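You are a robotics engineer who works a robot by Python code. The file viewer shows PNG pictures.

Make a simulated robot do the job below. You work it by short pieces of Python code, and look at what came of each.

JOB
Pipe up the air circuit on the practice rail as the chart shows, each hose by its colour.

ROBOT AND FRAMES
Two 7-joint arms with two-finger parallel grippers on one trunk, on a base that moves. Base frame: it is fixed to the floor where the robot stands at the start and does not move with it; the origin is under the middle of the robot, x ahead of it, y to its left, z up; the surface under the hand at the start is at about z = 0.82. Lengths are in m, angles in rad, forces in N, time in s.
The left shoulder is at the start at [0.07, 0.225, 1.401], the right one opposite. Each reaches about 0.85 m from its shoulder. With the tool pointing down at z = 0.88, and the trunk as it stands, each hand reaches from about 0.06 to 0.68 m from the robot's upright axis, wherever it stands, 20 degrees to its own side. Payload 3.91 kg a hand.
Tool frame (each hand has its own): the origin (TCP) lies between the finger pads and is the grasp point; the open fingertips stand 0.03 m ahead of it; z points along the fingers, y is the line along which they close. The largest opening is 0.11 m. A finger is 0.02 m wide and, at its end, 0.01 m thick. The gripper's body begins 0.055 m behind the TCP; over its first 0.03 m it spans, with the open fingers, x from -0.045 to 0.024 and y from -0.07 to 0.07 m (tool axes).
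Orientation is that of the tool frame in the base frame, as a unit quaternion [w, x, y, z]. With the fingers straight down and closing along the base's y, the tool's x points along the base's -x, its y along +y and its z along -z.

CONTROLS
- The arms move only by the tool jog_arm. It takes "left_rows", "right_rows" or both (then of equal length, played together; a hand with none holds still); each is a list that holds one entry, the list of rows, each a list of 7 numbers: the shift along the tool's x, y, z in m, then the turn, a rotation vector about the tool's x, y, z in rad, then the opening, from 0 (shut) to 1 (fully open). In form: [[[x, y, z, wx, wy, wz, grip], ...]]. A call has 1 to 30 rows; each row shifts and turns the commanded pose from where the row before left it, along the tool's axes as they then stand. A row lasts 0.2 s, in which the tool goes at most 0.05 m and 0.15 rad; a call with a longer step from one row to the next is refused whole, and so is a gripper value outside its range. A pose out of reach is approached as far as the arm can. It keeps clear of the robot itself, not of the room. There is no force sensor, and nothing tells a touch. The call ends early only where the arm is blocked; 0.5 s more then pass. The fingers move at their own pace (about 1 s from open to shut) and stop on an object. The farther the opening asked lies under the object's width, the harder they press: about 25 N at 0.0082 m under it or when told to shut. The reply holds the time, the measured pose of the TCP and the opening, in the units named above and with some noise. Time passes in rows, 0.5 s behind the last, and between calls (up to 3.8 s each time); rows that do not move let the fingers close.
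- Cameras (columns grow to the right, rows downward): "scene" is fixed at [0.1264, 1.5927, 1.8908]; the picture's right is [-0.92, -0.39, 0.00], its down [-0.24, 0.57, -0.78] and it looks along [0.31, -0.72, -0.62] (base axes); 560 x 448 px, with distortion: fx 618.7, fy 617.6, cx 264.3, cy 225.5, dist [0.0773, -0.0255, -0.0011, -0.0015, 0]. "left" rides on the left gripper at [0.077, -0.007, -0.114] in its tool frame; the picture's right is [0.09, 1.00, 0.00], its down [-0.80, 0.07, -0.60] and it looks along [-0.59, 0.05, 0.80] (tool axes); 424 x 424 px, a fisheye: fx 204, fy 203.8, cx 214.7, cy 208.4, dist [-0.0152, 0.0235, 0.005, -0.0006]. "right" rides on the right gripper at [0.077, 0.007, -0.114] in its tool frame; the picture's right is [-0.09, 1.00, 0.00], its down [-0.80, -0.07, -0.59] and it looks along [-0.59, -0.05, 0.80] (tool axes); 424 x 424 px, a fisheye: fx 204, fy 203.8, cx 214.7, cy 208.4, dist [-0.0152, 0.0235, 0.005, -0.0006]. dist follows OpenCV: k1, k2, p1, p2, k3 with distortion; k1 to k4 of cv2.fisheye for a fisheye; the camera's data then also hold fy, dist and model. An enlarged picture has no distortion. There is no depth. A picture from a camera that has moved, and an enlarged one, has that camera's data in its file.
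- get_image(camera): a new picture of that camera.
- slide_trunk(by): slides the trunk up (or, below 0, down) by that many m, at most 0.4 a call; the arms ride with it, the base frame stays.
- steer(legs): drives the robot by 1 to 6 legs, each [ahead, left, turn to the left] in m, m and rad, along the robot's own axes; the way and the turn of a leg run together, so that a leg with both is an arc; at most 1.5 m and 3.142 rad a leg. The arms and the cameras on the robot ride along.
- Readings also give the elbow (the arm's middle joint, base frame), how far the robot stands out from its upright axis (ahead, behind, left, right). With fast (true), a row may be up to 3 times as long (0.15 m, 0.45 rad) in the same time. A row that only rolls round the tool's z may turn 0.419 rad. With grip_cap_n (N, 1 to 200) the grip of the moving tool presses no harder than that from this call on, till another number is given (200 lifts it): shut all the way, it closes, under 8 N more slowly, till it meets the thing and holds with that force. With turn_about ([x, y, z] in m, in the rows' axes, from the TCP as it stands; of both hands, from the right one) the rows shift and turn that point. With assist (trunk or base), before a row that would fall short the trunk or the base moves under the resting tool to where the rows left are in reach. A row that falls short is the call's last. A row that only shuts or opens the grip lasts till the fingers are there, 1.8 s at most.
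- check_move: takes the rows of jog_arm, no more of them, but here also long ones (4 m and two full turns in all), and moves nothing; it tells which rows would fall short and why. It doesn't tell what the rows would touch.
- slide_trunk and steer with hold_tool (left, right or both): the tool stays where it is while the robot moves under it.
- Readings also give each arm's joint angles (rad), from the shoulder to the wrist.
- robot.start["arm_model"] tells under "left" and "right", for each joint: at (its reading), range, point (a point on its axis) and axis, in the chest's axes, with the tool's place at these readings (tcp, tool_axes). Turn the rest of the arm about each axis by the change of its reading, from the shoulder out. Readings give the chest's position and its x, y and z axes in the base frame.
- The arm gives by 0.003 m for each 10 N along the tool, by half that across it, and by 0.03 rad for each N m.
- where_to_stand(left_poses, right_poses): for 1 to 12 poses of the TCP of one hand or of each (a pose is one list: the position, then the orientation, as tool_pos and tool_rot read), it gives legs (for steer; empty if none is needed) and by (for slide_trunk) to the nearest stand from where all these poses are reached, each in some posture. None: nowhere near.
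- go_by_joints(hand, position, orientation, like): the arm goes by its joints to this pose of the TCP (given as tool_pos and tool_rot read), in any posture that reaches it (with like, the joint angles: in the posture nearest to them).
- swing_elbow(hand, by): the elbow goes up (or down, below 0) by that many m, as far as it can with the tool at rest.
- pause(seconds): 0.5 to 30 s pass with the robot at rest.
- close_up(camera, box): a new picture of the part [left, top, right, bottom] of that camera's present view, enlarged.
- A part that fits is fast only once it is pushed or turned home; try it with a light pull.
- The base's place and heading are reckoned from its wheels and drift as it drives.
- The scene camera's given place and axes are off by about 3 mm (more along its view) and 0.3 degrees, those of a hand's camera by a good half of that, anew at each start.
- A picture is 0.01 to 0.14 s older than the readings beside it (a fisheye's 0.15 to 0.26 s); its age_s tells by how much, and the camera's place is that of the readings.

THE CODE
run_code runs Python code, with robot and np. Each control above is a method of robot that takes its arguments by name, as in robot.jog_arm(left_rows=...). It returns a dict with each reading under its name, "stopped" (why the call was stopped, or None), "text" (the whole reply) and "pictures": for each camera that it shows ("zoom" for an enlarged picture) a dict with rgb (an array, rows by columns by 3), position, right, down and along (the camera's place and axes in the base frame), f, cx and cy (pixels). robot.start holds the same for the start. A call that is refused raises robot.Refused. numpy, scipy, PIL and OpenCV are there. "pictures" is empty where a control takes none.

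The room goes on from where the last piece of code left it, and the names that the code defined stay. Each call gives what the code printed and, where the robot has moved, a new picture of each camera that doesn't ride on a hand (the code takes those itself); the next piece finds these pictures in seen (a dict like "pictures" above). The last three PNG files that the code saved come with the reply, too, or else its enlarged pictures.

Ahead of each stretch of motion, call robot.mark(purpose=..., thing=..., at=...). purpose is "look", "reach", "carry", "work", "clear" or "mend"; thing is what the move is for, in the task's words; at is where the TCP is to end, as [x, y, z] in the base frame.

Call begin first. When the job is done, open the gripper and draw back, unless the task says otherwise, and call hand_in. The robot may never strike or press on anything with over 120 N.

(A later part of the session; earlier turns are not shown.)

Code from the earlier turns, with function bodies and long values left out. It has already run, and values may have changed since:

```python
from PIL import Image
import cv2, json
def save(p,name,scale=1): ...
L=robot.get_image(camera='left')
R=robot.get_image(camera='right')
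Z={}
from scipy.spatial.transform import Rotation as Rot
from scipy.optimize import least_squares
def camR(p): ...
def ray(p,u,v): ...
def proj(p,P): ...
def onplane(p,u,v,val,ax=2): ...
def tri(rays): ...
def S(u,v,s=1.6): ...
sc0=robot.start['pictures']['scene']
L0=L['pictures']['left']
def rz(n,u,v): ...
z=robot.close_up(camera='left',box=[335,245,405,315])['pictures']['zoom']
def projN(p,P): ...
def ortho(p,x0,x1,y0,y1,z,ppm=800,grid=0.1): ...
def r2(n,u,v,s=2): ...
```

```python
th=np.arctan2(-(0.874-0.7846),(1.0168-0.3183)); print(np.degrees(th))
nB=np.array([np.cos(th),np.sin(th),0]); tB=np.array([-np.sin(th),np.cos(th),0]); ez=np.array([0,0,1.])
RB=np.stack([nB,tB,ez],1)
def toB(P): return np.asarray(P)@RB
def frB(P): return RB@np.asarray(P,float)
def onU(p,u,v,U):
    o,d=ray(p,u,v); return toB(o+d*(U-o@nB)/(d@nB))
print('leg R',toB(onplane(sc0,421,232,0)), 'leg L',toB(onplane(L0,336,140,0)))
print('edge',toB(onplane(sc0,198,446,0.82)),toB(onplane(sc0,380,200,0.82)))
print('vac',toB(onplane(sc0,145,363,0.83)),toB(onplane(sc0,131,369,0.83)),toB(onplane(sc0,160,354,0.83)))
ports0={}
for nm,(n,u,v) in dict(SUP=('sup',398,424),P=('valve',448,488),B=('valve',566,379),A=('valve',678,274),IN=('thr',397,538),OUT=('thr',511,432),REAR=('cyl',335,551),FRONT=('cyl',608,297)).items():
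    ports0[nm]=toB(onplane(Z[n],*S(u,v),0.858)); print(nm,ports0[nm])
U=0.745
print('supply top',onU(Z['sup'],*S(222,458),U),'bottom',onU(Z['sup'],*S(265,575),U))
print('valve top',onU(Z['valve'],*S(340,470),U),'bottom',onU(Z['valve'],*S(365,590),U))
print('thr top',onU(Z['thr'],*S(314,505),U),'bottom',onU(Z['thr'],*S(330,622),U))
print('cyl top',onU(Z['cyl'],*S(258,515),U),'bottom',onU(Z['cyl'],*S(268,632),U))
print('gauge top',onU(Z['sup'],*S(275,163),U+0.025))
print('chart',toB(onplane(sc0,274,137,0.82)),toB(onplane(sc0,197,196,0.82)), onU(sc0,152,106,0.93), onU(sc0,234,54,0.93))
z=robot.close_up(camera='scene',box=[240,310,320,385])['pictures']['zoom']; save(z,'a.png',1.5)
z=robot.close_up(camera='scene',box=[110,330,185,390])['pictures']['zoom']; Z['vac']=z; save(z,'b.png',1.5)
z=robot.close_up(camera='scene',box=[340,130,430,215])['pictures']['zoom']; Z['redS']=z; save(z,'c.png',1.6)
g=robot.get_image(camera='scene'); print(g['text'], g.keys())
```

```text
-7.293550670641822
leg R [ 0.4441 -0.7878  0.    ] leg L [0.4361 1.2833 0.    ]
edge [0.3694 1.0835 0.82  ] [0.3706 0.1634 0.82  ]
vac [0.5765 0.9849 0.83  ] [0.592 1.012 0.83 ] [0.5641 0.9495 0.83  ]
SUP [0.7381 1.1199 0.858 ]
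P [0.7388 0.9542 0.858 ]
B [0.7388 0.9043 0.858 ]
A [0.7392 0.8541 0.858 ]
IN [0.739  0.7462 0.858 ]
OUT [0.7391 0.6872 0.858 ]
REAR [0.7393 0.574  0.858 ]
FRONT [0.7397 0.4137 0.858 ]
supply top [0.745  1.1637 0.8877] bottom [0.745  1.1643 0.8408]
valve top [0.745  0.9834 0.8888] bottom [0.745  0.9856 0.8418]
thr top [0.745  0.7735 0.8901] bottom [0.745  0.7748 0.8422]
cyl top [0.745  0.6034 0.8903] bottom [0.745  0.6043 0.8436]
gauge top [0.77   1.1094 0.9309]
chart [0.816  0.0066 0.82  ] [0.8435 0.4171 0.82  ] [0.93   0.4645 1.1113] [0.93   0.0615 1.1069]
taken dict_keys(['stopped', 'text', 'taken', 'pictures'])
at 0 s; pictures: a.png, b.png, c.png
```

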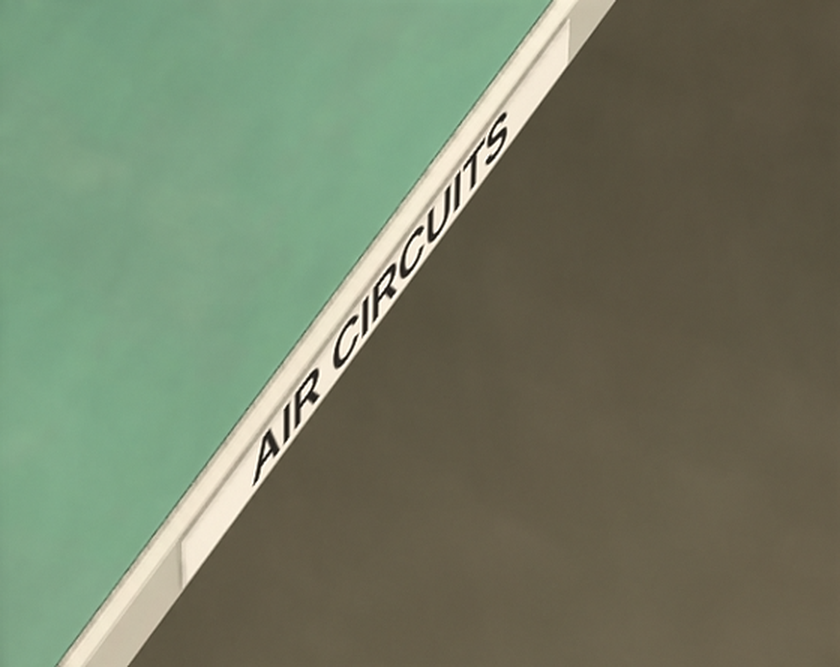

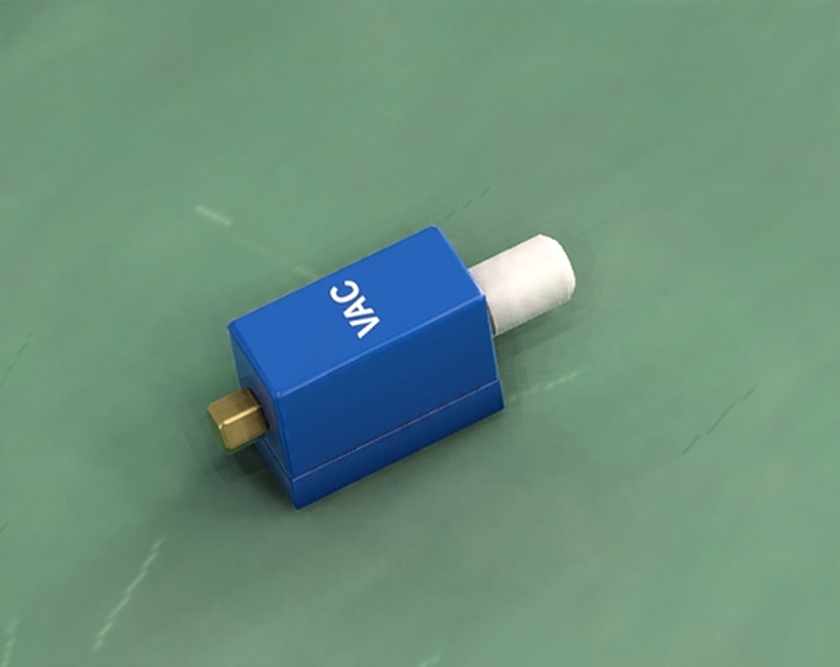

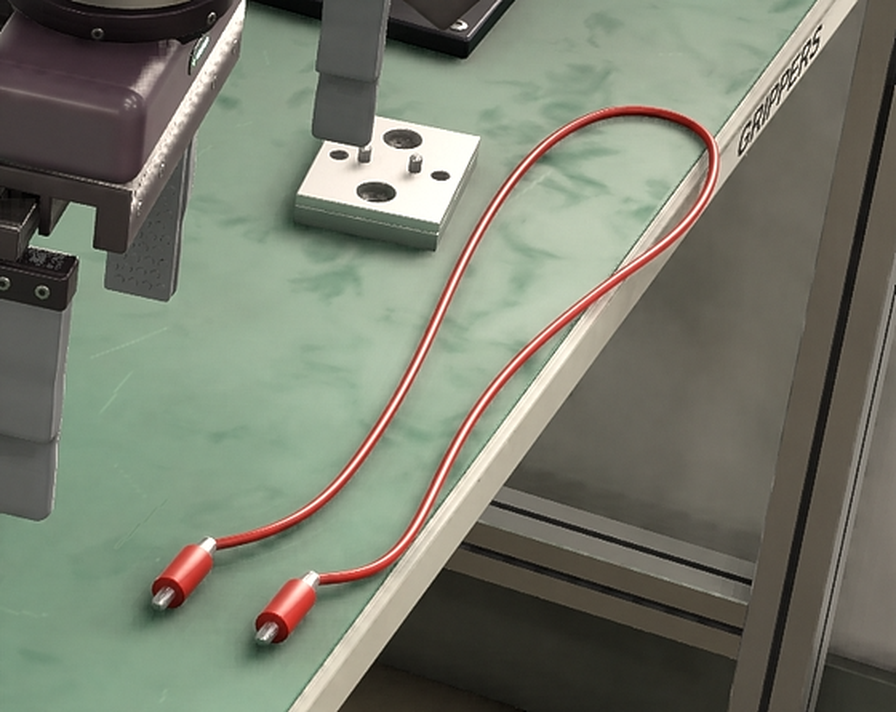

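```python
AM=robot.start['arm_model']
def fk(hand,q):
    m=AM[hand]; R=np.eye(3); t=np.zeros(3); pts=[]
    for i in range(7):
        a=np.array(m['axis'][i]); a=a/np.linalg.norm(a); p=np.array(m['point'][i]); pts.append(R@p+t)
        Ri=Rot.from_rotvec(a*(q[i]-m['at'][i])).as_matrix()
        t=R@(p-Ri@p)+t; R=R@Ri
    return R@np.array(m['tcp'])+t, R@np.array(m['tool_axes']).T, pts
def toolR(head,tilt=0):
    # tool pointing down, -x (plug direction) at heading 'head'; tilt>0 leans fingers forward
    d=np.array([np.cos(head),np.sin(head),0]); x=-d; z=-ez; y=np.cross(z,x)
    R=np.stack([x,y,z],1)
    return R@Rot.from_rotvec([0,-tilt,0]).as_matrix()
def ik(hand,P,R,q0,wreg=0.003):
    lo,hi=np.array(AM[hand]['range']).T
    def f(q):
        p,r,_=fk(hand,q)
        return np.r_[p-P,0.3*Rot.from_matrix(R.T@r).as_rotvec(),wreg*(q-q0)]
    s=least_squares(f,np.clip(q0,lo+0.051,hi-0.051),bounds=(lo+0.05,hi-0.05))
    return s.x,np.linalg.norm(s.fun[:6])
qR=np.array(robot.start['right_joint angles']); qL=np.array(robot.start['left_joint angles'])
rad=np.radians
tR=dict(P=(0.725,0.954,0.883,0),b2=(0.66,0.72,0.851,-90),y2=(0.879,0.607,0.851,98),y2up=(0.85,0.62,1.24,60),A=(0.725,0.854,0.883,0),IN=(0.725,0.746,0.883,0),y1=(0.70,0.15,0.851,-84),y1b=(0.66,0.145,0.851,-84),OUT=(0.725,0.687,0.883,0),REAR=(0.725,0.574,0.883,0),FRONT=(0.725,0.414,0.883,0),r=(0.43,0.2,0.851,90),r2=(0.39,0.2,0.851,90),B=(0.725,0.904,0.883,0))
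for (bu,bw,cz) in [(0.25,0.78,1.28),(0.27,0.78,1.28)]:
    print(bu,bw,cz)
    for k,(u,w,z,h) in tR.items():
        q,e=ik('right',np.array([u-bu-0.004,w-bw,z-cz]),toolR(rad(h)),qR)
        print(k,q.round(2),'%.4f'%e, (fk('right',q)[2][3]+[bu,bw,cz]).round(2))
    q,e=ik('left',np.array([0.725-bu-0.004,1.12-bw,0.883-cz]),toolR(0),qL); print('SUP',q.round(2),e)
b1tip=onplane(Z['bluL'],*S(205,263),0.826); b1tail=onplane(Z['bluL'],*S(324,334),0.826); print(b1tip,b1tail,np.linalg.norm(b1tip-b1tail),np.degrees(np.arctan2(*(b1tip-b1tail)[1::-1])))
for cz in (1.4,1.28):
    q,e=ik('left',np.array([0.585,0.08,0.851-cz]),toolR(rad(-128)),qL); print(cz,q.round(2),e)
```

```text
0.25 0.78 1.28
P [ 0.43 -0.35 -0.73  1.18 -0.02 -1.67  0.82] 0.0362 [0.44 0.67 1.03]
b2 [ 0.15  0.12 -0.73  1.73  0.77 -1.84  1.53] 0.0001 [0.37 0.53 0.99]
y2 [ 0.74  0.   -0.04  0.79 -0.68 -1.53 -1.01] 0.0001 [0.53 0.55 1.07]
y2up [ 1.72 -0.05  0.32  0.08 -0.93 -1.96 -0.06] 0.0850 [0.61 0.56 1.35]
A [ 0.38 -0.25 -0.64  1.32  0.18 -1.78  0.5 ] 0.0000 [0.44 0.64 1.02]
IN [ 0.25 -0.09 -0.48  1.58  0.14 -1.84  0.35] 0.0000 [0.41 0.59 1.  ]
y1 [ 0.48  0.44  0.66  0.95  0.27 -1.6   0.42] 0.0001 [0.45 0.41 1.05]
y1b [ 0.38  0.41  0.74  1.1   0.3  -1.65  0.35] 0.0001 [0.43 0.42 1.03]
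OUT [ 0.19 -0.03 -0.36  1.67  0.12 -1.86  0.24] 0.0000 [0.39 0.57 0.99]
REAR [ 0.12  0.01 -0.08  1.75  0.07 -1.87  0.01] 0.0000 [0.37 0.55 0.98]
FRONT [ 0.18  0.06  0.33  1.66 -0.01 -1.86 -0.32] 0.0001 [0.39 0.53 0.99]
r [ 0.19 -0.    1.54  1.77 -0.78 -1.84 -2.35] 0.0002 [0.37 0.53 0.99]
r2 [ 0.19 -0.02  1.65  1.8  -0.77 -1.84 -2.47] 0.0002 [0.37 0.54 0.98]
B [ 0.44 -0.35 -0.67  1.16  0.15 -1.73  0.6 ] 0.0015 [0.45 0.67 1.04]
SUP [-1.1   2.52  0.26  1.67 -0.53  0.29  2.52] 0.002936195017496689
0.27 0.78 1.28
P [ 0.4  -0.35 -0.78  1.21  0.08 -1.7   0.76] 0.0284 [0.46 0.67 1.03]
b2 [ 0.11  0.16 -0.76  1.8   0.77 -1.84  1.58] 0.0001 [0.38 0.52 0.98]
y2 [ 0.65 -0.01  0.01  0.94 -0.72 -1.6  -0.99] 0.0001 [0.53 0.56 1.05]
y2up [ 1.72 -0.21 -0.28  0.08  0.94 -1.96 -1.79] 0.1046 [0.62 0.62 1.34]
A [ 0.33 -0.22 -0.68  1.4   0.19 -1.8   0.52] 0.0000 [0.45 0.63 1.01]
IN [ 0.2  -0.06 -0.51  1.65  0.15 -1.86  0.37] 0.0000 [0.41 0.58 0.99]
y1 [ 0.42  0.42  0.7   1.04  0.29 -1.63  0.38] 0.0001 [0.46 0.42 1.04]
y1b [ 0.32  0.39  0.77  1.17  0.31 -1.67  0.31] 0.0001 [0.44 0.43 1.03]
OUT [ 0.13 -0.01 -0.38  1.74  0.12 -1.87  0.26] 0.0000 [0.39 0.56 0.99]
REAR [ 0.06  0.02 -0.09  1.82  0.08 -1.88  0.01] 0.0000 [0.37 0.55 0.98]
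FRONT [ 0.12  0.05  0.34  1.74 -0.   -1.87 -0.34] 0.0001 [0.39 0.53 0.99]
r [ 0.19 -0.01  1.59  1.79 -0.77 -1.84 -2.41] 0.0002 [0.39 0.54 0.99]
r2 [ 0.19 -0.02  1.71  1.82 -0.77 -1.84 -2.53] 0.0003 [0.39 0.54 0.98]
B [ 0.4  -0.33 -0.73  1.23  0.21 -1.75  0.58] 0.0000 [0.46 0.66 1.03]
SUP [-1.1   2.43  0.32  1.73 -0.61  0.23  2.47] 5.388381476662926e-05
[0.5664 0.0665 0.826 ] [0.5927 0.0999 0.826 ] 0.04249348684608486 -128.28648097457577
1.4 [-1.1   2.52  0.46  1.87 -0.41  0.09  0.47] 0.25525355528250354
1.28 [-1.1   2.52  0.64  1.83 -0.6   0.16  0.49] 0.1788137384109602
at 0 s; pictures: none, as the robot has not moved
```

```python
import itertools,time
AX={h:(np.array(AM[h]['axis'])/np.linalg.norm(AM[h]['axis'],axis=1)[:,None],np.array(AM[h]['point']),np.array(AM[h]['at']),np.array(AM[h]['range']).T) for h in AM}
def rodr(a,t):
    K=np.array([[0,-a[2],a[1]],[a[2],0,-a[0]],[-a[1],a[0],0]]); return np.eye(3)+np.sin(t)*K+(1-np.cos(t))*K@K
def fkJ(hand,q):
    A,Pp,at,_=AX[hand]; R=np.eye(3); t=np.zeros(3); ps=[];as_=[]
    for i in range(7):
        ps.append(R@Pp[i]+t); as_.append(R@A[i]); Ri=rodr(A[i],q[i]-at[i]); t=R@(Pp[i]-Ri@Pp[i])+t; R=R@Ri
    p=R@np.array(AM[hand]['tcp'])+t; ps=np.array(ps); as_=np.array(as_)
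    return p,R@np.array(AM[hand]['tool_axes']).T,np.vstack([np.cross(as_,p-ps).T,as_.T]),ps
def ik2(hand,P,R,q0,it=60):
    lo,hi=AX[hand][3]; q=q0.copy()
    for k in range(it):
        p,r,J,ps=fkJ(hand,q); e=np.r_[P-p,cv2.Rodrigues(R@r.T)[0].ravel()]
        Ji=J.T@np.linalg.inv(J@J.T+1e-4*np.eye(6))
        g=np.maximum(0,0.5-(q-lo))-np.maximum(0,0.5-(hi-q))
        dq=Ji@e+(np.eye(7)-Ji@J)@g*0.5
        dq*=min(1,0.3/np.abs(dq).max()); q=np.clip(q+dq,lo,hi)
    return q,np.linalg.norm(e),min((q-lo).min(),(hi-q).min()),ps
def Rz(a): return Rot.from_rotvec([0,0,a]).as_matrix()
tR['SUP']=(0.725,1.12,0.883,0); tR['b1']=(0.567,0.156,0.851,-121); tR['y2b']=(0.917,0.61,0.851,98)
tR.pop('y2up',None)
def evalstand(bu,bw,bh,cz,keys,verbose=False):
    out={}
    for k in keys:
        u,w,z,h=tR[k]
        P=Rz(-rad(bh))@np.array([u-bu,w-bw,z-cz])-[0.004,0,0]
        q,e,m,ps=ik2('right',P,toolR(rad(h-bh)),qR,40)
        out[k]=m if e<2e-3 else -e
        if verbose: print(k,q.round(2),'%.4f %.2f'%(e,m),(Rz(rad(bh))@ps[3]+[bu,bw,cz]).round(2))
    return out
keys=['SUP','P','b1','y1','r2','y2','FRONT','b2']
t0=time.time()
for bu,bw,bh,cz in itertools.product([0.26],[0.74,0.78,0.82],[20,30,40,50],[1.3]):
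    o=evalstand(bu,bw,bh,cz,keys); print(bu,bw,bh,cz,{k:round(v,2) for k,v in o.items()})
print(time.time()-t0)
print('column',onplane(sc0,494,358,0.25),onplane(sc0,535,368,0.25))
```

```text
0.26 0.74 20 1.3 {'SUP': np.float64(-0.33), 'P': np.float64(0.16), 'b1': np.float64(0.26), 'y1': np.float64(0.36), 'r2': np.float64(0.22), 'y2': np.float64(0.33), 'FRONT': np.float64(0.17), 'b2': np.float64(0.25)}
0.26 0.74 30 1.3 {'SUP': np.float64(-0.05), 'P': np.float64(0.24), 'b1': np.float64(0.27), 'y1': np.float64(0.38), 'r2': np.float64(0.03), 'y2': np.float64(0.3), 'FRONT': np.float64(0.16), 'b2': np.float64(0.28)}
0.26 0.74 40 1.3 {'SUP': np.float64(0.15), 'P': np.float64(0.2), 'b1': np.float64(0.31), 'y1': np.float64(0.45), 'r2': np.float64(0.02), 'y2': np.float64(0.28), 'FRONT': np.float64(0.15), 'b2': np.float64(0.31)}
0.26 0.74 50 1.3 {'SUP': np.float64(0.28), 'P': np.float64(0.18), 'b1': np.float64(0.36), 'y1': np.float64(0.49), 'r2': np.float64(0.04), 'y2': np.float64(0.27), 'FRONT': np.float64(0.15), 'b2': np.float64(0.31)}
0.26 0.78 20 1.3 {'SUP': np.float64(-0.16), 'P': np.float64(0.25), 'b1': np.float64(0.3), 'y1': np.float64(0.44), 'r2': np.float64(0.23), 'y2': np.float64(0.33), 'FRONT': np.float64(0.17), 'b2': np.float64(0.27)}
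0.26 0.78 30 1.3 {'SUP': np.float64(0.06), 'P': np.float64(0.21), 'b1': np.float64(0.34), 'y1': np.float64(0.47), 'r2': np.float64(0.01), 'y2': np.float64(0.29), 'FRONT': np.float64(0.17), 'b2': np.float64(0.29)}
0.26 0.78 40 1.3 {'SUP': np.float64(0.2), 'P': np.float64(0.18), 'b1': np.float64(0.41), 'y1': np.float64(0.56), 'r2': np.float64(0.01), 'y2': np.float64(0.28), 'FRONT': np.float64(0.16), 'b2': np.float64(0.33)}
0.26 0.78 50 1.3 {'SUP': np.float64(0.27), 'P': np.float64(0.17), 'b1': np.float64(0.25), 'y1': np.float64(0.35), 'r2': np.float64(0.06), 'y2': np.float64(0.27), 'FRONT': np.float64(0.16), 'b2': np.float64(0.29)}
0.26 0.82 20 1.3 {'SUP': np.float64(-0.02), 'P': np.float64(0.22), 'b1': np.float64(0.39), 'y1': np.float64(0.53), 'r2': np.float64(0.26), 'y2': np.float64(0.33), 'FRONT': np.float64(0.18), 'b2': np.float64(0.28)}
0.26 0.82 30 1.3 {'SUP': np.float64(0.13), 'P': np.float64(0.19), 'b1': np.float64(0.46), 'y1': np.float64(0.59), 'r2': np.float64(0.16), 'y2': np.float64(0.3), 'FRONT': np.float64(0.17), 'b2': np.float64(0.3)}
0.26 0.82 40 1.3 {'SUP': np.float64(0.28), 'P': np.float64(0.17), 'b1': np.float64(0.44), 'y1': np.float64(0.46), 'r2': np.float64(0.03), 'y2': np.float64(0.28), 'FRONT': np.float64(0.17), 'b2': np.float64(0.32)}
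0.26 0.82 50 1.3 {'SUP': np.float64(0.22), 'P': np.float64(0.17), 'b1': np.float64(0.12), 'y1': np.float64(-0.02), 'r2': np.float64(0.02), 'y2': np.float64(0.28), 'FRONT': np.float64(0.17), 'b2': np.float64(0.21)}
2.620110511779785
column [-0.0471  0.0518  0.25  ] [-0.1728  0.0413  0.25  ]
at 0 s; pictures: none, as the robot has not moved
```

```python
from scipy.interpolate import CubicSpline, PchipInterpolator
from scipy.spatial.transform import Slerp
def q2R(q): return Rot.from_quat([q[1],q[2],q[3],q[0]]).as_matrix()
def R2q(R): q=Rot.from_matrix(R).as_quat(); return [q[3],q[0],q[1],q[2]]
ST={'r':robot.start,'grip':1.0}
def meas(r=None):
    r=r or ST['r']; return np.array(r['right_tool_pos'],float),q2R(r['right_tool_rot'])
def report(r):
    ST['r']=r; p,R=meas(r); d=toB(-R[:,0])
    print('t',r['time_s'],'stopped',r['stopped'],'tcpB',toB(p),'head %.2f'%np.degrees(np.arctan2(d[1],d[0])),'zaxisB',toB(R[:,2]),'gap',r['right_finger_gap'],'q',r['right_joint angles'],'base',r['robot x, y, heading'],'chest',r['chest position'])
def leg_to(bu,bw,bh):
    x,y,h=ST['r']['robot x, y, heading']; T=frB([bu,bw,0]); dh=rad(bh)+th-h
    d=(Rz(-h)@(T-[x,y,0]))[:2]
    V=np.eye(2) if abs(dh)<1e-6 else np.array([[np.sin(dh),np.cos(dh)-1],[1-np.cos(dh),np.sin(dh)]])/dh
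    a=np.linalg.solve(V,d); return [float(a[0]),float(a[1]),float(dh)]
b1c=(b1tip+b1tail)/2; print(toB(b1c))
lg=leg_to(0.13,0.21,0); print(lg, frB([0.13,0.21,0]))
robot.mark(purpose='reach',thing='blue hose, first plug',at=[float(b1c[0]),float(b1c[1]),0.851])
r=robot.steer(legs=[lg]); report(r); print(r['text'])
R1=robot.get_image(camera='right')['pictures']['right']; save(R1,'a.png',2)
```

```text
[0.5643 0.1561 0.826 ]
[0.1436773924311865, 0.20014553997501935, -0.1262964733637403] [0.1556 0.1918 0.    ]
t 2.3 stopped None tcpB [0.5742 0.1756 0.9642] head 0.41 zaxisB [-0.0017 -0.0041 -1.    ] gap 0.11 q [0.115, -0.03, -0.504, 1.653, 0.147, -1.768, 0.36] base [0.1567, 0.1893, -0.121] chest [0.1632, 0.196, 1.4]
time_s: 2.3
left_tool_pos: [0.6347, 0.5266, 1.0859]
left_tool_rot: [-0.002, 0.06, 0.998, -0.002]
left_finger_gap: 0.11
left_joint angles: [-0.737, 2.22, 0.234, 1.874, -0.859, 0.276, 2.3]
left_elbow: [0.4176, 0.6262, 1.5241]
right_tool_pos: [0.5918, 0.1013, 0.9642]
right_tool_rot: [-0.001, 0.06, 0.998, -0.002]
right_finger_gap: 0.11
right_joint angles: [0.115, -0.03, -0.504, 1.653, 0.147, -1.768, 0.36]
right_elbow: [0.2563, -0.0281, 1.107]
trunk travel left (down, up): [-0.896, 0.044]
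robot x, y, heading: [0.1567, 0.1893, -0.121]
stands out: [0.491, 0.265, 0.544, 0.283]
chest position: [0.1632, 0.196, 1.4]
chest axes: [[0.9928, -0.1195, -0.0046], [0.1194, 0.9928, -0.003], [0.0049, 0.0024, 1.0]]
at 2 s; pictures: scene, a.png
```

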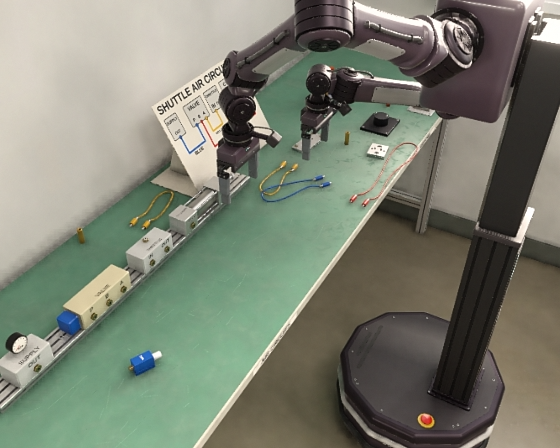

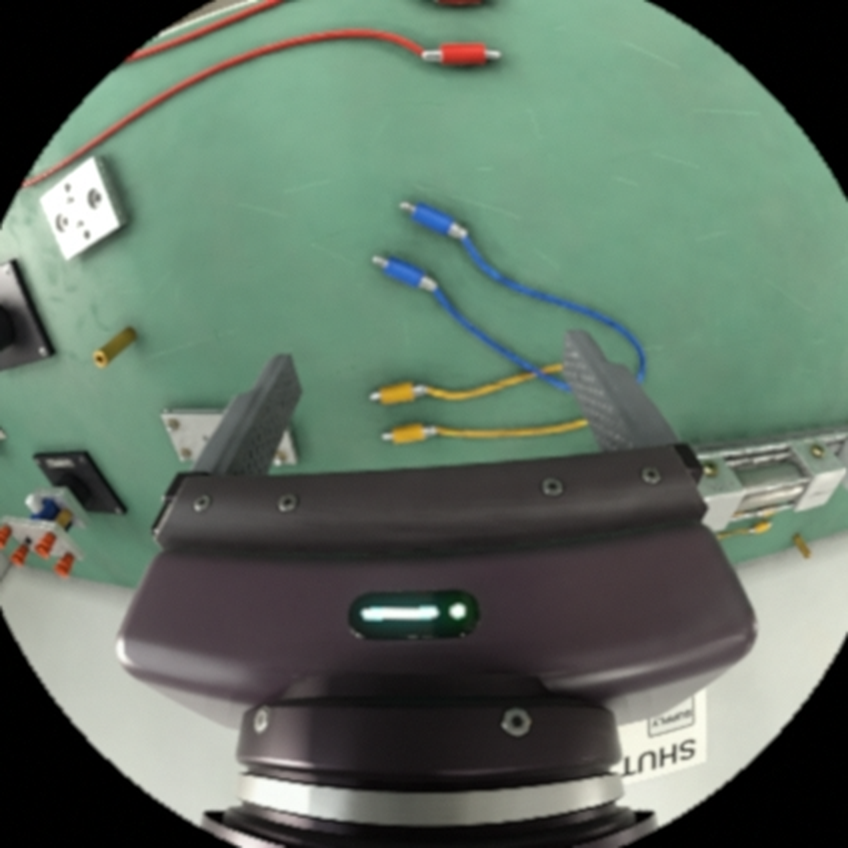

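```python
def zoom(name,box,cam='right',s=2,fn=None):
    z=robot.close_up(camera=cam,box=[int(v) for v in box])['pictures']['zoom']; Z[name]=z
    if fn: save(z,fn,s)
    return z
zoom('b1',[175,90,245,160],fn='a.png')
zoom('y1',[170,170,240,240],fn='b.png')
zoom('r1',[195,0,265,70],fn='c.png')
print({k:v for k,v in Z['b1'].items() if k!='rgb'})
```

```text
{'position': array([0.5172, 0.1161, 1.0786]), 'right': array([ 0.2064,  0.9784, -0.0043]), 'down': array([ 0.7886, -0.1638,  0.5926]), 'along': array([ 0.5791, -0.1257, -0.8055]), 'f': 995.9, 'cx': 238.8, 'cy': 665.0, 'age_s': 0.22}
at 2 s; pictures: a.png, b.png, c.png
```

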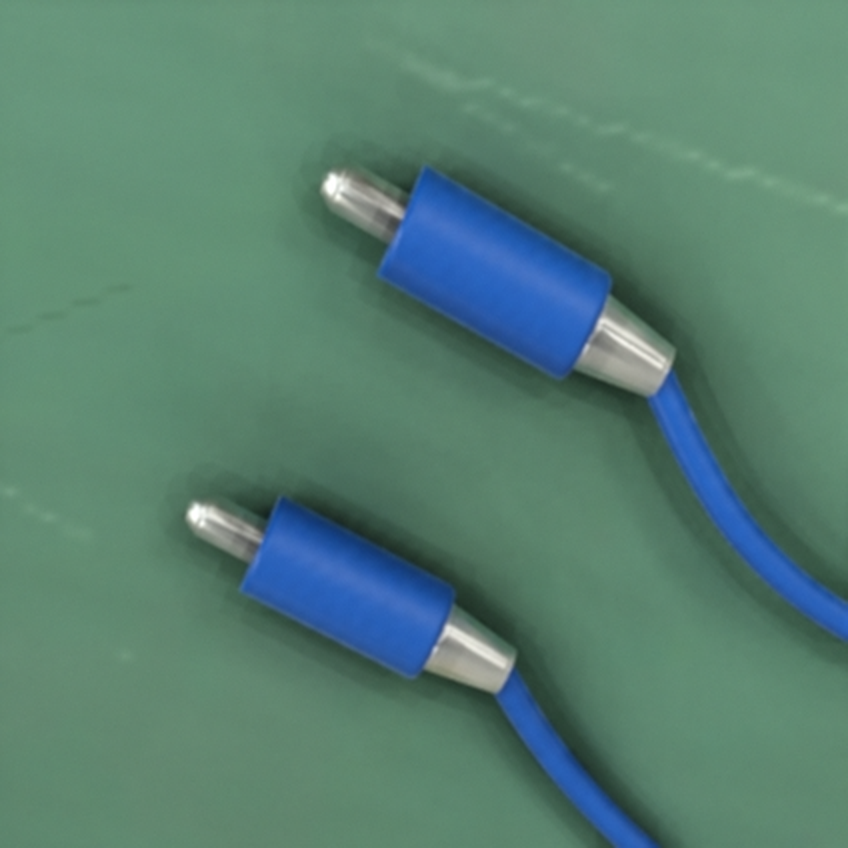

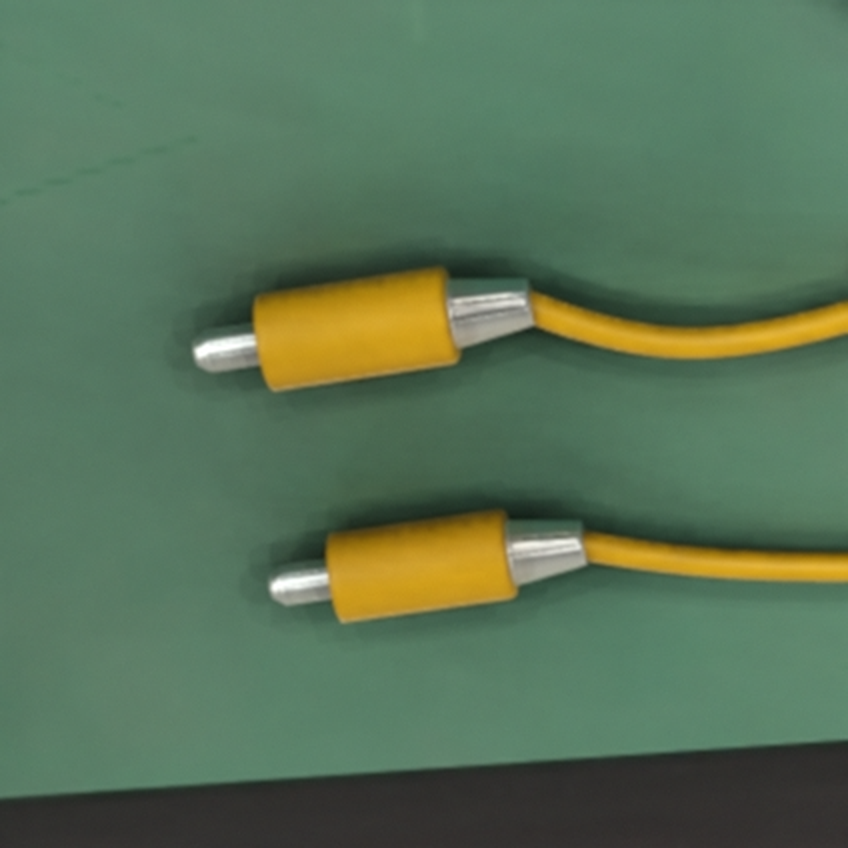

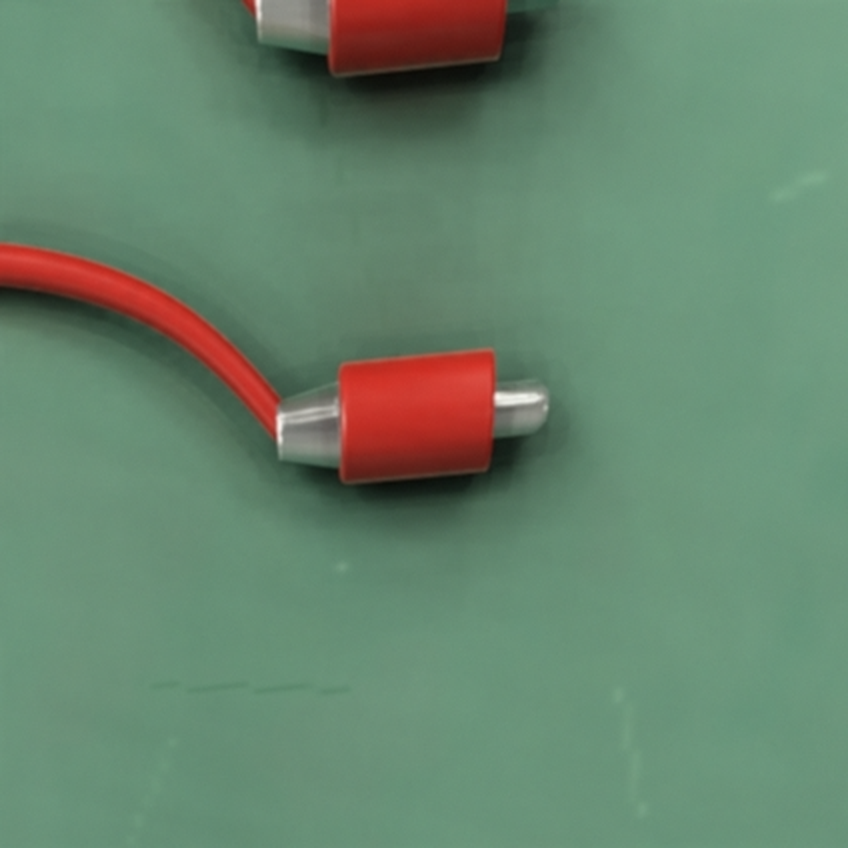

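```python
def pl(n,u,v,z=0.826,s=2): return onplane(Z[n],*S(u,v,s),z)
for n,pts in dict(b1=[(188,510),(262,543),(436,640),(507,675)],b2=[(323,183),(403,221),(588,325),(664,376)],y1=[(193,356),(264,342),(452,314),(532,303)],r1=[(549,406),(492,410),(342,423),(279,431)]).items():
    P=[pl('b1' if n=='b2' else n,*p) for p in pts]; print(n,[toB(p) for p in P],[round(np.linalg.norm(P[i]-P[i+1]),4) for i in range(3)])
def ang(n,a,b,s=2):
    return np.arccos(ray(Z[n],*S(*a,s))[1]@ray(Z[n],*S(*b,s))[1])
print('dia',ang('b1',(367,546),(329,637))*np.linalg.norm(pl('b1',348,591)-Z['b1']['position']), ang('r1',(416,357),(416,478))*np.linalg.norm(pl('r1',416,417)-Z['r1']['position']))
print('stem',ang('r1',(515,380),(515,436))*np.linalg.norm(pl('r1',515,408)-Z['r1']['position']))
print('red2 tip',tri([rz('redR',311,529),r2('r1',547,406)]),'tail',tri([rz('redR',148,522),r2('r1',279,431)]))
print('blue tip',tri([rz('bluL',205,263),r2('b1',190,511)]),'tail',tri([rz('bluL',324,334),r2('b1',507,675)]))
```

```text
b1 [array([0.558 , 0.1397, 0.826 ]), array([0.5625, 0.1481, 0.826 ]), array([0.5758, 0.1682, 0.826 ]), array([0.5809, 0.1767, 0.826 ])] [np.float64(0.0095), np.float64(0.0241), np.float64(0.01)]
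b2 [array([0.525 , 0.1604, 0.826 ]), array([0.5294, 0.1688, 0.826 ]), array([0.5416, 0.1889, 0.826 ]), array([0.5477, 0.1974, 0.826 ])] [np.float64(0.0095), np.float64(0.0235), np.float64(0.0105)]
y1 [array([0.6627, 0.122 , 0.826 ]), array([0.6613, 0.1312, 0.826 ]), array([0.659 , 0.1553, 0.826 ]), array([0.6581, 0.1654, 0.826 ])] [np.float64(0.0094), np.float64(0.0241), np.float64(0.0101)]
r1 [array([0.4349, 0.2249, 0.826 ]), array([0.4345, 0.2159, 0.826 ]), array([0.4339, 0.1919, 0.826 ]), array([0.4339, 0.1817, 0.826 ])] [np.float64(0.0091), np.float64(0.024), np.float64(0.0102)]
dia 0.011648530761791266 0.012306875668226532
stem 0.005697045637706116
red2 tip (array([0.4585, 0.1688, 0.8221]), [0.0005548111865955726, 0.0005548111865955165]) tail (array([0.4525, 0.1254, 0.8228]), [0.00025572862961701953, 0.0002557286296169432])
blue tip (array([0.5693, 0.0666, 0.8249]), [0.0025184981260064783, 0.002518498126006428]) tail (array([0.5958, 0.1004, 0.826 ]), [0.002945569373616976, 0.0029455693736170283])
at 2 s; pictures: none, as the robot has not moved
```

```python
def sync():
    p,R=meas(); ST['p']=p; ST['R']=R
def TR(hB,tilt=0): return toolR(rad(hB)+th,rad(tilt))
def headB(R):
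    d=toB(-R[:,0]); return np.degrees(np.arctan2(d[1],d[0]))
def rows_from(poses,grips):
    p,R=ST['p'],ST['R']; rows=[]
    for (p2,R2),g in zip(poses,grips):
        rows.append([float(v) for v in np.r_[R.T@(p2-p),Rot.from_matrix(R.T@R2).as_rotvec(),g]]); p,R=p2,R2
    return rows
def plan(wps,grip=None,v=0.04,w=0.135,gspan=(0,0.7),nmin=3):
    # wps: (posB, headingB deg, tilt deg); smooth path from the commanded pose
    p0,R0=ST['p'],ST['R']; h0=headB(R0); h0+=360*np.round((ST.get('h',h0)-h0)/360)
    t0=np.degrees(np.arcsin(np.clip(-R0[2,0],-1,1)))
    E0=Rot.from_matrix(TR(h0,t0).T@R0).as_rotvec()
    K=np.array([np.r_[toB(p0),h0,t0]]+[np.r_[q[0],q[1],q[2] if len(q)>2 else 0] for q in wps],float)
    dK=np.diff(K,axis=0); seg=np.maximum(np.linalg.norm(dK[:,:3],axis=1)/v,rad(np.hypot(dK[:,3],dK[:,4]))/w)+1e-6
    s=np.r_[0,np.cumsum(seg)]; f=PchipInterpolator(s,K); ss=np.linspace(0,s[-1],600); D=f(ss); dD=np.diff(D,axis=0)
    c=np.r_[0,np.cumsum(np.maximum(np.linalg.norm(dD[:,:3],axis=1)/v,rad(np.hypot(dD[:,3],dD[:,4]))/w)+1e-9)]
    n=max(nmin,int(np.ceil(c[-1]+1.4)))
    wt=np.ones(n); 
    if n>=4: wt[[0,-1]]=0.45; wt[[1,-2]]=0.85
    fr=np.cumsum(wt)/wt.sum(); Ks=f(np.interp(fr*c[-1],c,ss))
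    poses=[(frB(k[:3]),TR(k[3],k[4])@Rot.from_rotvec(E0*(1-a)).as_matrix()) for k,a in zip(Ks,fr)]
    g0=ST['grip']; g1=g0 if grip is None else grip
    grips=[g0+(g1-g0)*np.clip(((i+1)/n-gspan[0])/(gspan[1]-gspan[0]),0,1) for i in range(n)]
    return dict(poses=poses,grips=grips,rows=rows_from(poses,grips),h=K[-1,3])
def check(pn):
    rows=pn['rows']; print(len(rows),'rows; max step',max(np.linalg.norm(r[:3]) for r in rows).round(4),max(np.linalg.norm(r[3:6]) for r in rows).round(3))
    if len(rows)>30:
        idx=np.unique(np.linspace(0,len(rows)-1,30).round().astype(int)); rows=rows_from([pn['poses'][i] for i in idx],[pn['grips'][i] for i in idx])
    print(robot.check_move(right_rows=[rows])['text'])
def run(pn,**kw):
    rows=pn['rows']
    for i in range(0,len(rows),30):
        r=robot.jog_arm(right_rows=[rows[i:i+30]],**kw); j=min(i+30,len(rows))-1
        ST['p'],ST['R']=pn['poses'][j]; ST['grip']=pn['grips'][j]; report(r)
        if r['stopped']: print(r['text']); return r
    if 'h' in pn: ST['h']=pn['h']
    p,R=meas(); print('err tool',ST['R'].T@(p-ST['p']),'rot',Rot.from_matrix(ST['R'].T@R).as_rotvec())
    return r
def shot(fn='a.png',name=None):
    p=robot.get_image(camera='right')['pictures']['right']
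    if fn: save(p,fn,2)
    if name: Z[name]=p
    return p
def zoomat(name,P,half=35,fn=None,cam='right',s=2):
    p=robot.get_image(camera=cam)['pictures'][cam]; u,v=proj(p,P)
    H,W=p['rgb'].shape[:2]; hv=half*H/W
    u=np.clip(u,half,W-half); v=np.clip(v,hv,H-hv)
    return zoom(name,[round(u-half),round(v-hv),round(u+half),round(v+hv)],cam,s,fn)
sync(); ST['p']=ST['p']; ST['h']=0.4
hb=-121.8; d=np.array([np.cos(rad(hb)),np.sin(rad(hb)),0]); c=np.array([0.569,0.158,0])-0.002*d
pn=plan([(c+[0,0,0.895],hb)],grip=0.28); check(pn)
```

```text
18 rows; max step 0.0043 0.128
every row is in reach
at 2 s; pictures: scene
```

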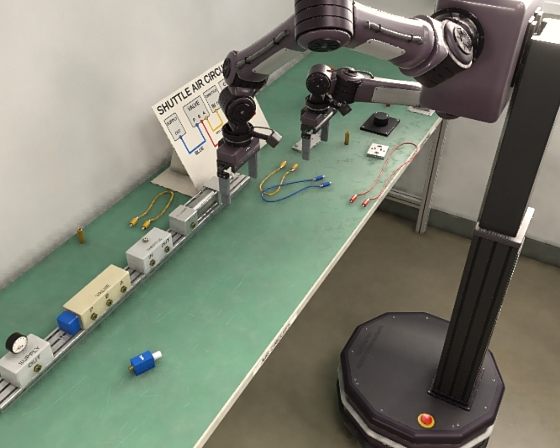

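```python
robot.mark(purpose='reach',thing='blue hose, first plug',at=[float(v) for v in frB(c+[0,0,0.852])])
r=run(pn); p=shot('a.png')
zoomat('b1h',frB([0.569,0.158,0.826]),35,'b.png')
zoomat('s',meas()[0]+[0,0,-0.03],40,'c.png',cam='scene',s=1.5)
```

```text
t 6.8 stopped None tcpB [0.5678 0.1575 0.896 ] head -121.37 zaxisB [-0.0016  0.0061 -1.    ] gap 0.0303 q [0.141, -0.112, -0.567, 1.389, 1.073, -1.555, 1.628] base [0.1566, 0.1893, -0.121] chest [0.1606, 0.196, 1.4006]
err tool [-0.0031 -0.0007 -0.001 ] rot [ 0.0046  0.0044 -0.0075]
at 7 s; pictures: scene, a.png, b.png, c.png
```

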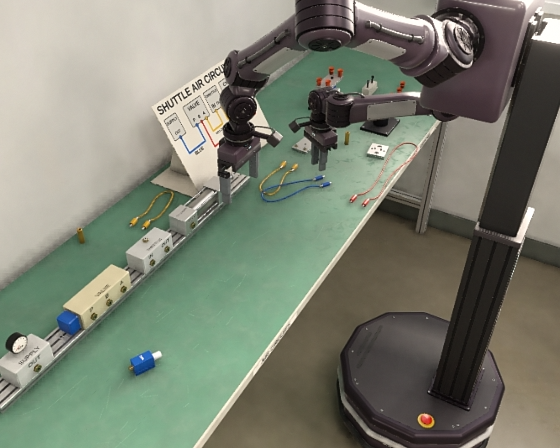

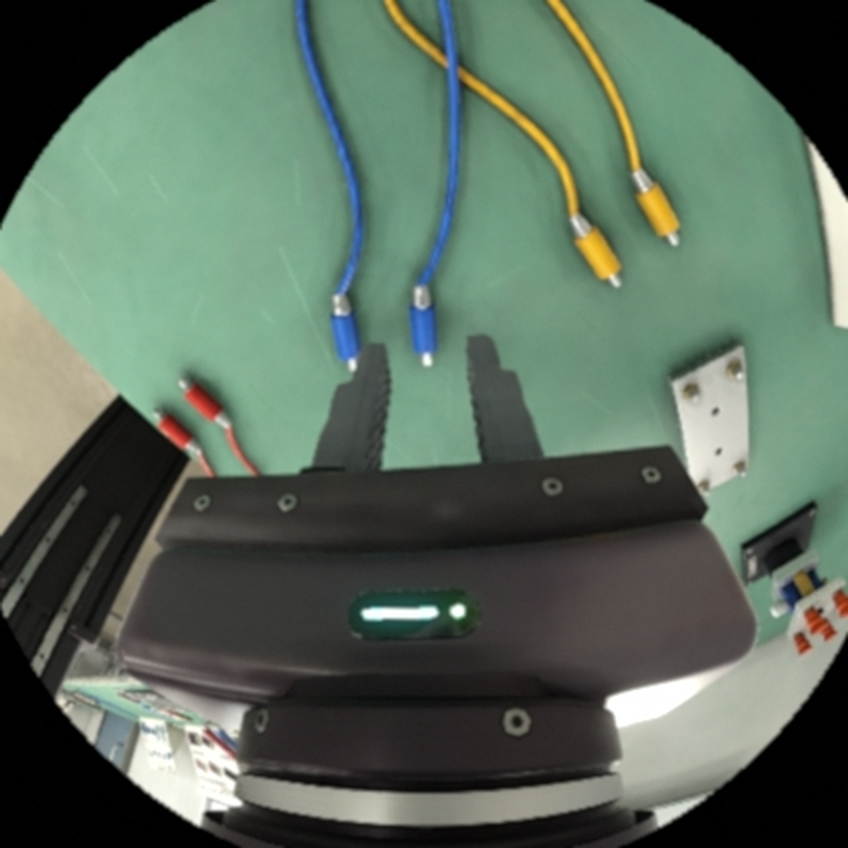

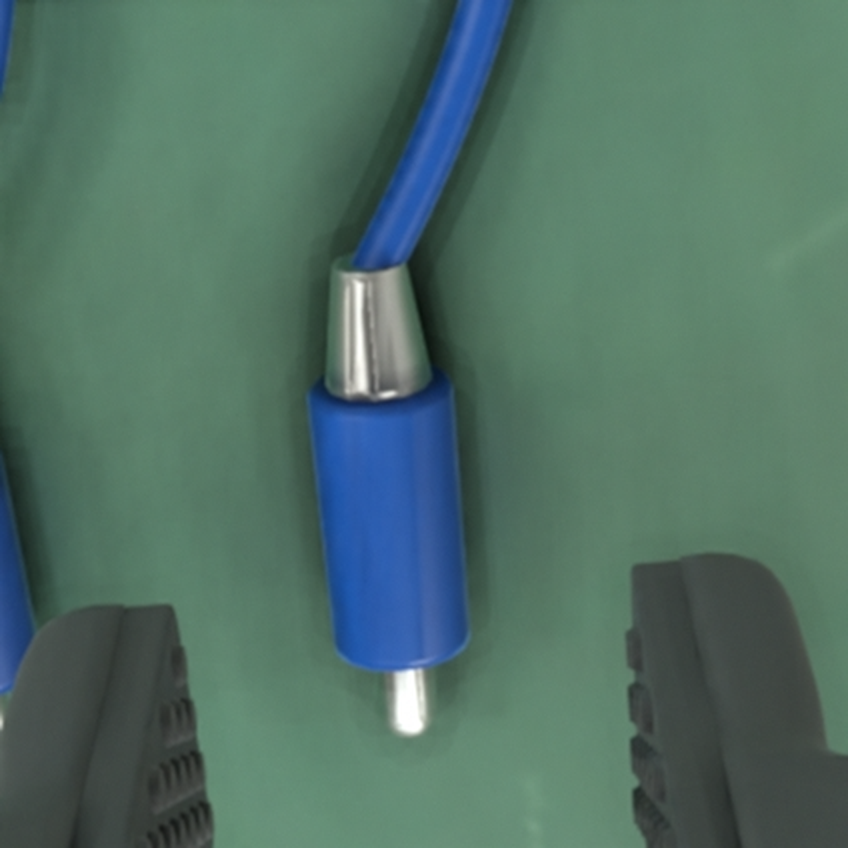

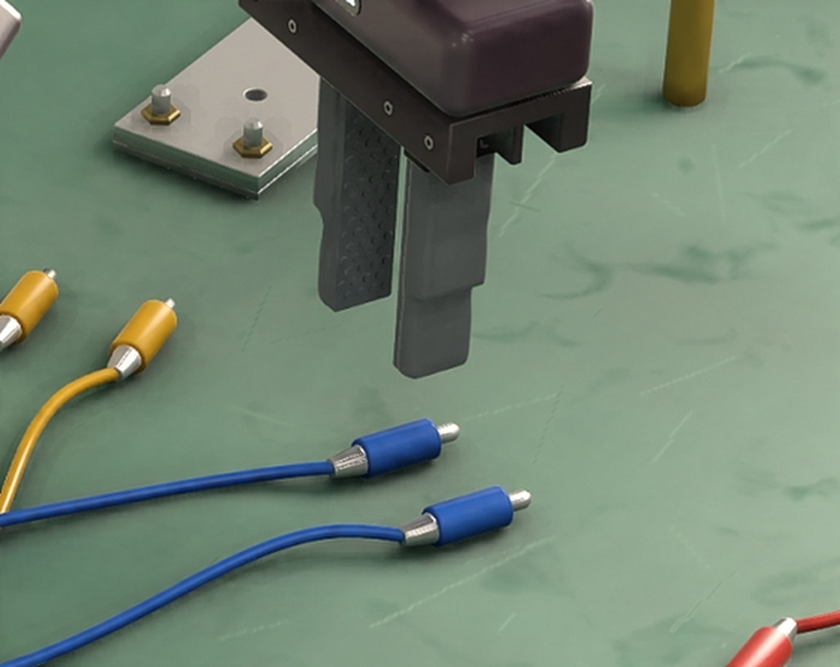

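```python
def toT(P): p,R=meas(); return R.T@(np.asarray(P)-p)
def frT(P): p,R=meas(); return p+R@np.asarray(P,float)
def circ(C,a,r,n=48):
    e1=np.cross(a,ez); e1/=np.linalg.norm(e1); e2=np.cross(e1,a); t=np.linspace(0,2*np.pi,n)
    return C+r*(np.outer(np.cos(t),e1)+np.outer(np.sin(t),e2))
def plug_lines(p,C,a,rs=0.00275):
    L=[circ(C+0.012*a,a,0.006),circ(C-0.012*a,a,0.006),circ(C-0.022*a,a,0.003),circ(C+0.0195*a,a,rs),np.array([C-0.022*a,C+0.0215*a])]
    s=np.cross(a,C-p['position']); s/=np.linalg.norm(s)
    for sg in (1,-1): L+= [np.array([C-0.012*a+sg*0.006*s,C+0.012*a+sg*0.006*s]),np.array([C+0.012*a+sg*rs*s,C+0.0195*a+sg*rs*s])]
    return L
def overlay(p,lines,fn,s=2,pts=()):
    im=np.array(Image.fromarray(p['rgb']).resize((int(p['rgb'].shape[1]*s),int(p['rgb'].shape[0]*s)),Image.LANCZOS))
    for l in lines:
        uv=(projN(p,l)+.5)*s-.5; cv2.polylines(im,[np.round(uv*16).astype(np.int32)],False,(255,0,255),1,cv2.LINE_AA,4)
    for q in pts:
        uv=(np.array(q)+.5)*s-.5; cv2.circle(im,(int(round(uv[0])),int(round(uv[1]))),1,(0,255,255),-1)
    Image.fromarray(im).save(fn)
def colscore(rgb,col):
    f=cv2.GaussianBlur(rgb.astype(np.float32),(0,0),0.7); r,g,b=f[...,0],f[...,1],f[...,2]; s=r+g+b+30
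    return {'blue':(b-(r+g)/2)/s,'red':(r-(g+b)/2)/s,'yellow':(r*0.75+g*0.25-b)/s}[col]
def samp(im,uv): return cv2.remap(im,uv[...,0].astype(np.float32),uv[...,1].astype(np.float32),cv2.INTER_LINEAR)
def sleeve_pts(p,C,a,sides=(1,-1),span=(-0.009,0.009),ends=True):
    o=p['position']; v=C-o; vp=v-(v@a)*a; dd=np.linalg.norm(vp); vp/=dd; s=np.cross(a,vp); r=0.006
    P=[];N=[]
    for sg in sides:
        n=sg*s*np.sqrt(1-(r/dd)**2)-vp*r/dd
        for t in np.linspace(*span,10): P.append(C+t*a+r*n); N.append(n)
    if ends:
        for e in (1,-1):
            facing=(e*a)@(o-(C+e*0.012*a))>0
            for ph in np.radians([-62,-52,-42,42,52,62] if facing else [-50,-35,-20,0,20,35,50]):
                n=s*np.sin(ph)+(vp if facing else -vp)*np.cos(ph)
                if facing and e==-1 and abs(ph)<1: continue
                P.append(C+e*0.012*a+r*n); N.append(e*a*0.8+n*0.6)
    return np.array(P),np.array(N)
def find_edges(p,sc,P,N,rng):
    uv=projN(p,P); n=projN(p,P+N*1e-4)-uv; n/=np.linalg.norm(n,axis=1)[:,None]
    ts=np.arange(-rng,rng+.01,0.25); pr=samp(sc,uv[:,None]+ts[None,:,None]*n[:,None]); g=-(pr[:,4:]-pr[:,:-4]); tm=ts[2:-2]
    k=g.argmax(1); return uv+tm[k,None]*n,n,g.max(1)
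def fit_plug(p,col,C,hB,z=0.826,fn=None,freez=False):
    sc=colscore(p['rgb'],col); C=np.array(C,float); x=np.r_[C[0],C[1],rad(hB),z]
    def un(x): return frB([x[0],x[1],x[3] if freez else z]),frB([np.cos(x[2]),np.sin(x[2]),0])
    for rng in (16,12,8,5,3,3):
        E,n,g=find_edges(p,sc,*sleeve_pts(p,*un(x)),rng); w=g>0.3*np.median(g)
        f=lambda x:np.r_[(((projN(p,sleeve_pts(p,*un(x))[0])-E)*n).sum(1))[w],(x[3]-z)*1e-1]
        s=least_squares(f,x,loss='soft_l1',f_scale=0.5,x_scale=[1e-3,1e-3,.05,1e-3]); x=s.x
    if fn: overlay(p,plug_lines(p,*un(x)),fn,pts=E[w])
    print('plug B',toB(un(x)[0]),'head %.2f'%np.degrees(x[2]),'rms %.2f'%np.sqrt(np.mean(s.fun**2)))
    return toB(un(x)[0]),np.degrees(x[2])
Cb,hb=fit_plug(Z['b1h'],'blue',[0.569,0.158],-121.8,fn='a.png'); print('tool',toT(frB(Cb)))
fit_plug(Z['b1h'],'blue',Cb,hb,freez=True)
fit_plug(Z['b1'],'blue',[0.569,0.158],-121.8,fn='b.png');fit_plug(Z['b1'],'blue',[0.569,0.158],-121.8,freez=True)
pm,Rm=meas()
for uv in [(171,605),(633,566)]:
    o,dd=ray(Z['b1h'],*S(*uv,2)); o=toT(o); dd=Rm.T@dd; print(o,o+dd*(0.03-o[2])/dd[2])
```

```text
Traceback (most recent call last):
  File "code15", line 51, in <module>
    Cb,hb=fit_plug(Z['b1h'],'blue',[0.569,0.158],-121.8,fn='a.png'); print('tool',toT(frB(Cb)))
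          ~~~~~~~~^^^^^^^^^^^^^^^^^^^^^^^^^^^^^^^^^^^^^^^^^^^^^^^^^
  File "code15", line 47, in fit_plug
    s=least_squares(f,x,loss='soft_l1',f_scale=0.5,x_scale=[1e-3,1e-3,.05,1e-3]); x=s.x
  File "code15", line 46, in <lambda>
    f=lambda x:np.r_[(((projN(p,sleeve_pts(p,*un(x))[0])-E)*n).sum(1))[w],(x[3]-z)*1e-1]
                        ~~~~~~~~~~~~~~~~~~~~~~~~~~~~~~~~^~
ValueError: operands could not be broadcast together with shapes (33,2) (29,2)
at 7 s; pictures: none, as the robot has not moved
```

```python
def sleeve_pts(p,C,a,sides=(1,-1),span=(-0.009,0.009),ends=True):
    o=p['position']; v=C-o; vp=v-(v@a)*a; dd=np.linalg.norm(vp); vp/=dd; s=np.cross(a,vp); r=0.006
    P=[];N=[]
    for sg in sides:
        n=sg*s*np.sqrt(1-(r/dd)**2)-vp*r/dd
        for t in np.linspace(*span,10): P.append(C+t*a+r*n); N.append(n)
    if ends:
        for e in (1,-1):
            facing=(e*a)@(o-(C+e*0.012*a))>0
            for ph in np.radians([-72,-66,-60,-54,54,60,66,72] if facing else [-50,-35,-20,-7,7,20,35,50]):
                n=s*np.sin(ph)+(vp if facing else -vp)*np.cos(ph)
                P.append(C+e*0.012*a+r*n); N.append(e*a*0.8+n*0.6)
    return np.array(P),np.array(N)
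Cb,hb=fit_plug(Z['b1h'],'blue',[0.569,0.158],-121.8,fn='a.png'); print('tool',toT(frB(Cb)))
fit_plug(Z['b1h'],'blue',Cb,hb,freez=True)
fit_plug(Z['b1'],'blue',[0.569,0.158],-121.8,fn='b.png');fit_plug(Z['b1'],'blue',[0.569,0.158],-121.8,freez=True)
pm,Rm=meas()
for uv in [(171,605),(633,566)]:
    o,dd=ray(Z['b1h'],*S(*uv,2)); o=toT(o); dd=Rm.T@dd; print(o,o+dd*(0.03-o[2])/dd[2])
```

```text
plug B [0.5667 0.1578 0.826 ] head -137.92 rms 1.79
tool [-0.0006 -0.0008  0.07  ]
plug B [0.5622 0.154  0.8248] head -122.15 rms 0.92
plug B [0.5686 0.1579 0.826 ] head -120.84 rms 1.09
plug B [0.5688 0.1578 0.8254] head -120.50 rms 1.04
[ 0.0763  0.0072 -0.1149] [ 0.0069 -0.0165  0.03  ]
[ 0.0763  0.0072 -0.1149] [0.0069 0.016  0.03  ]
at 7 s; pictures: a.png, b.png
```

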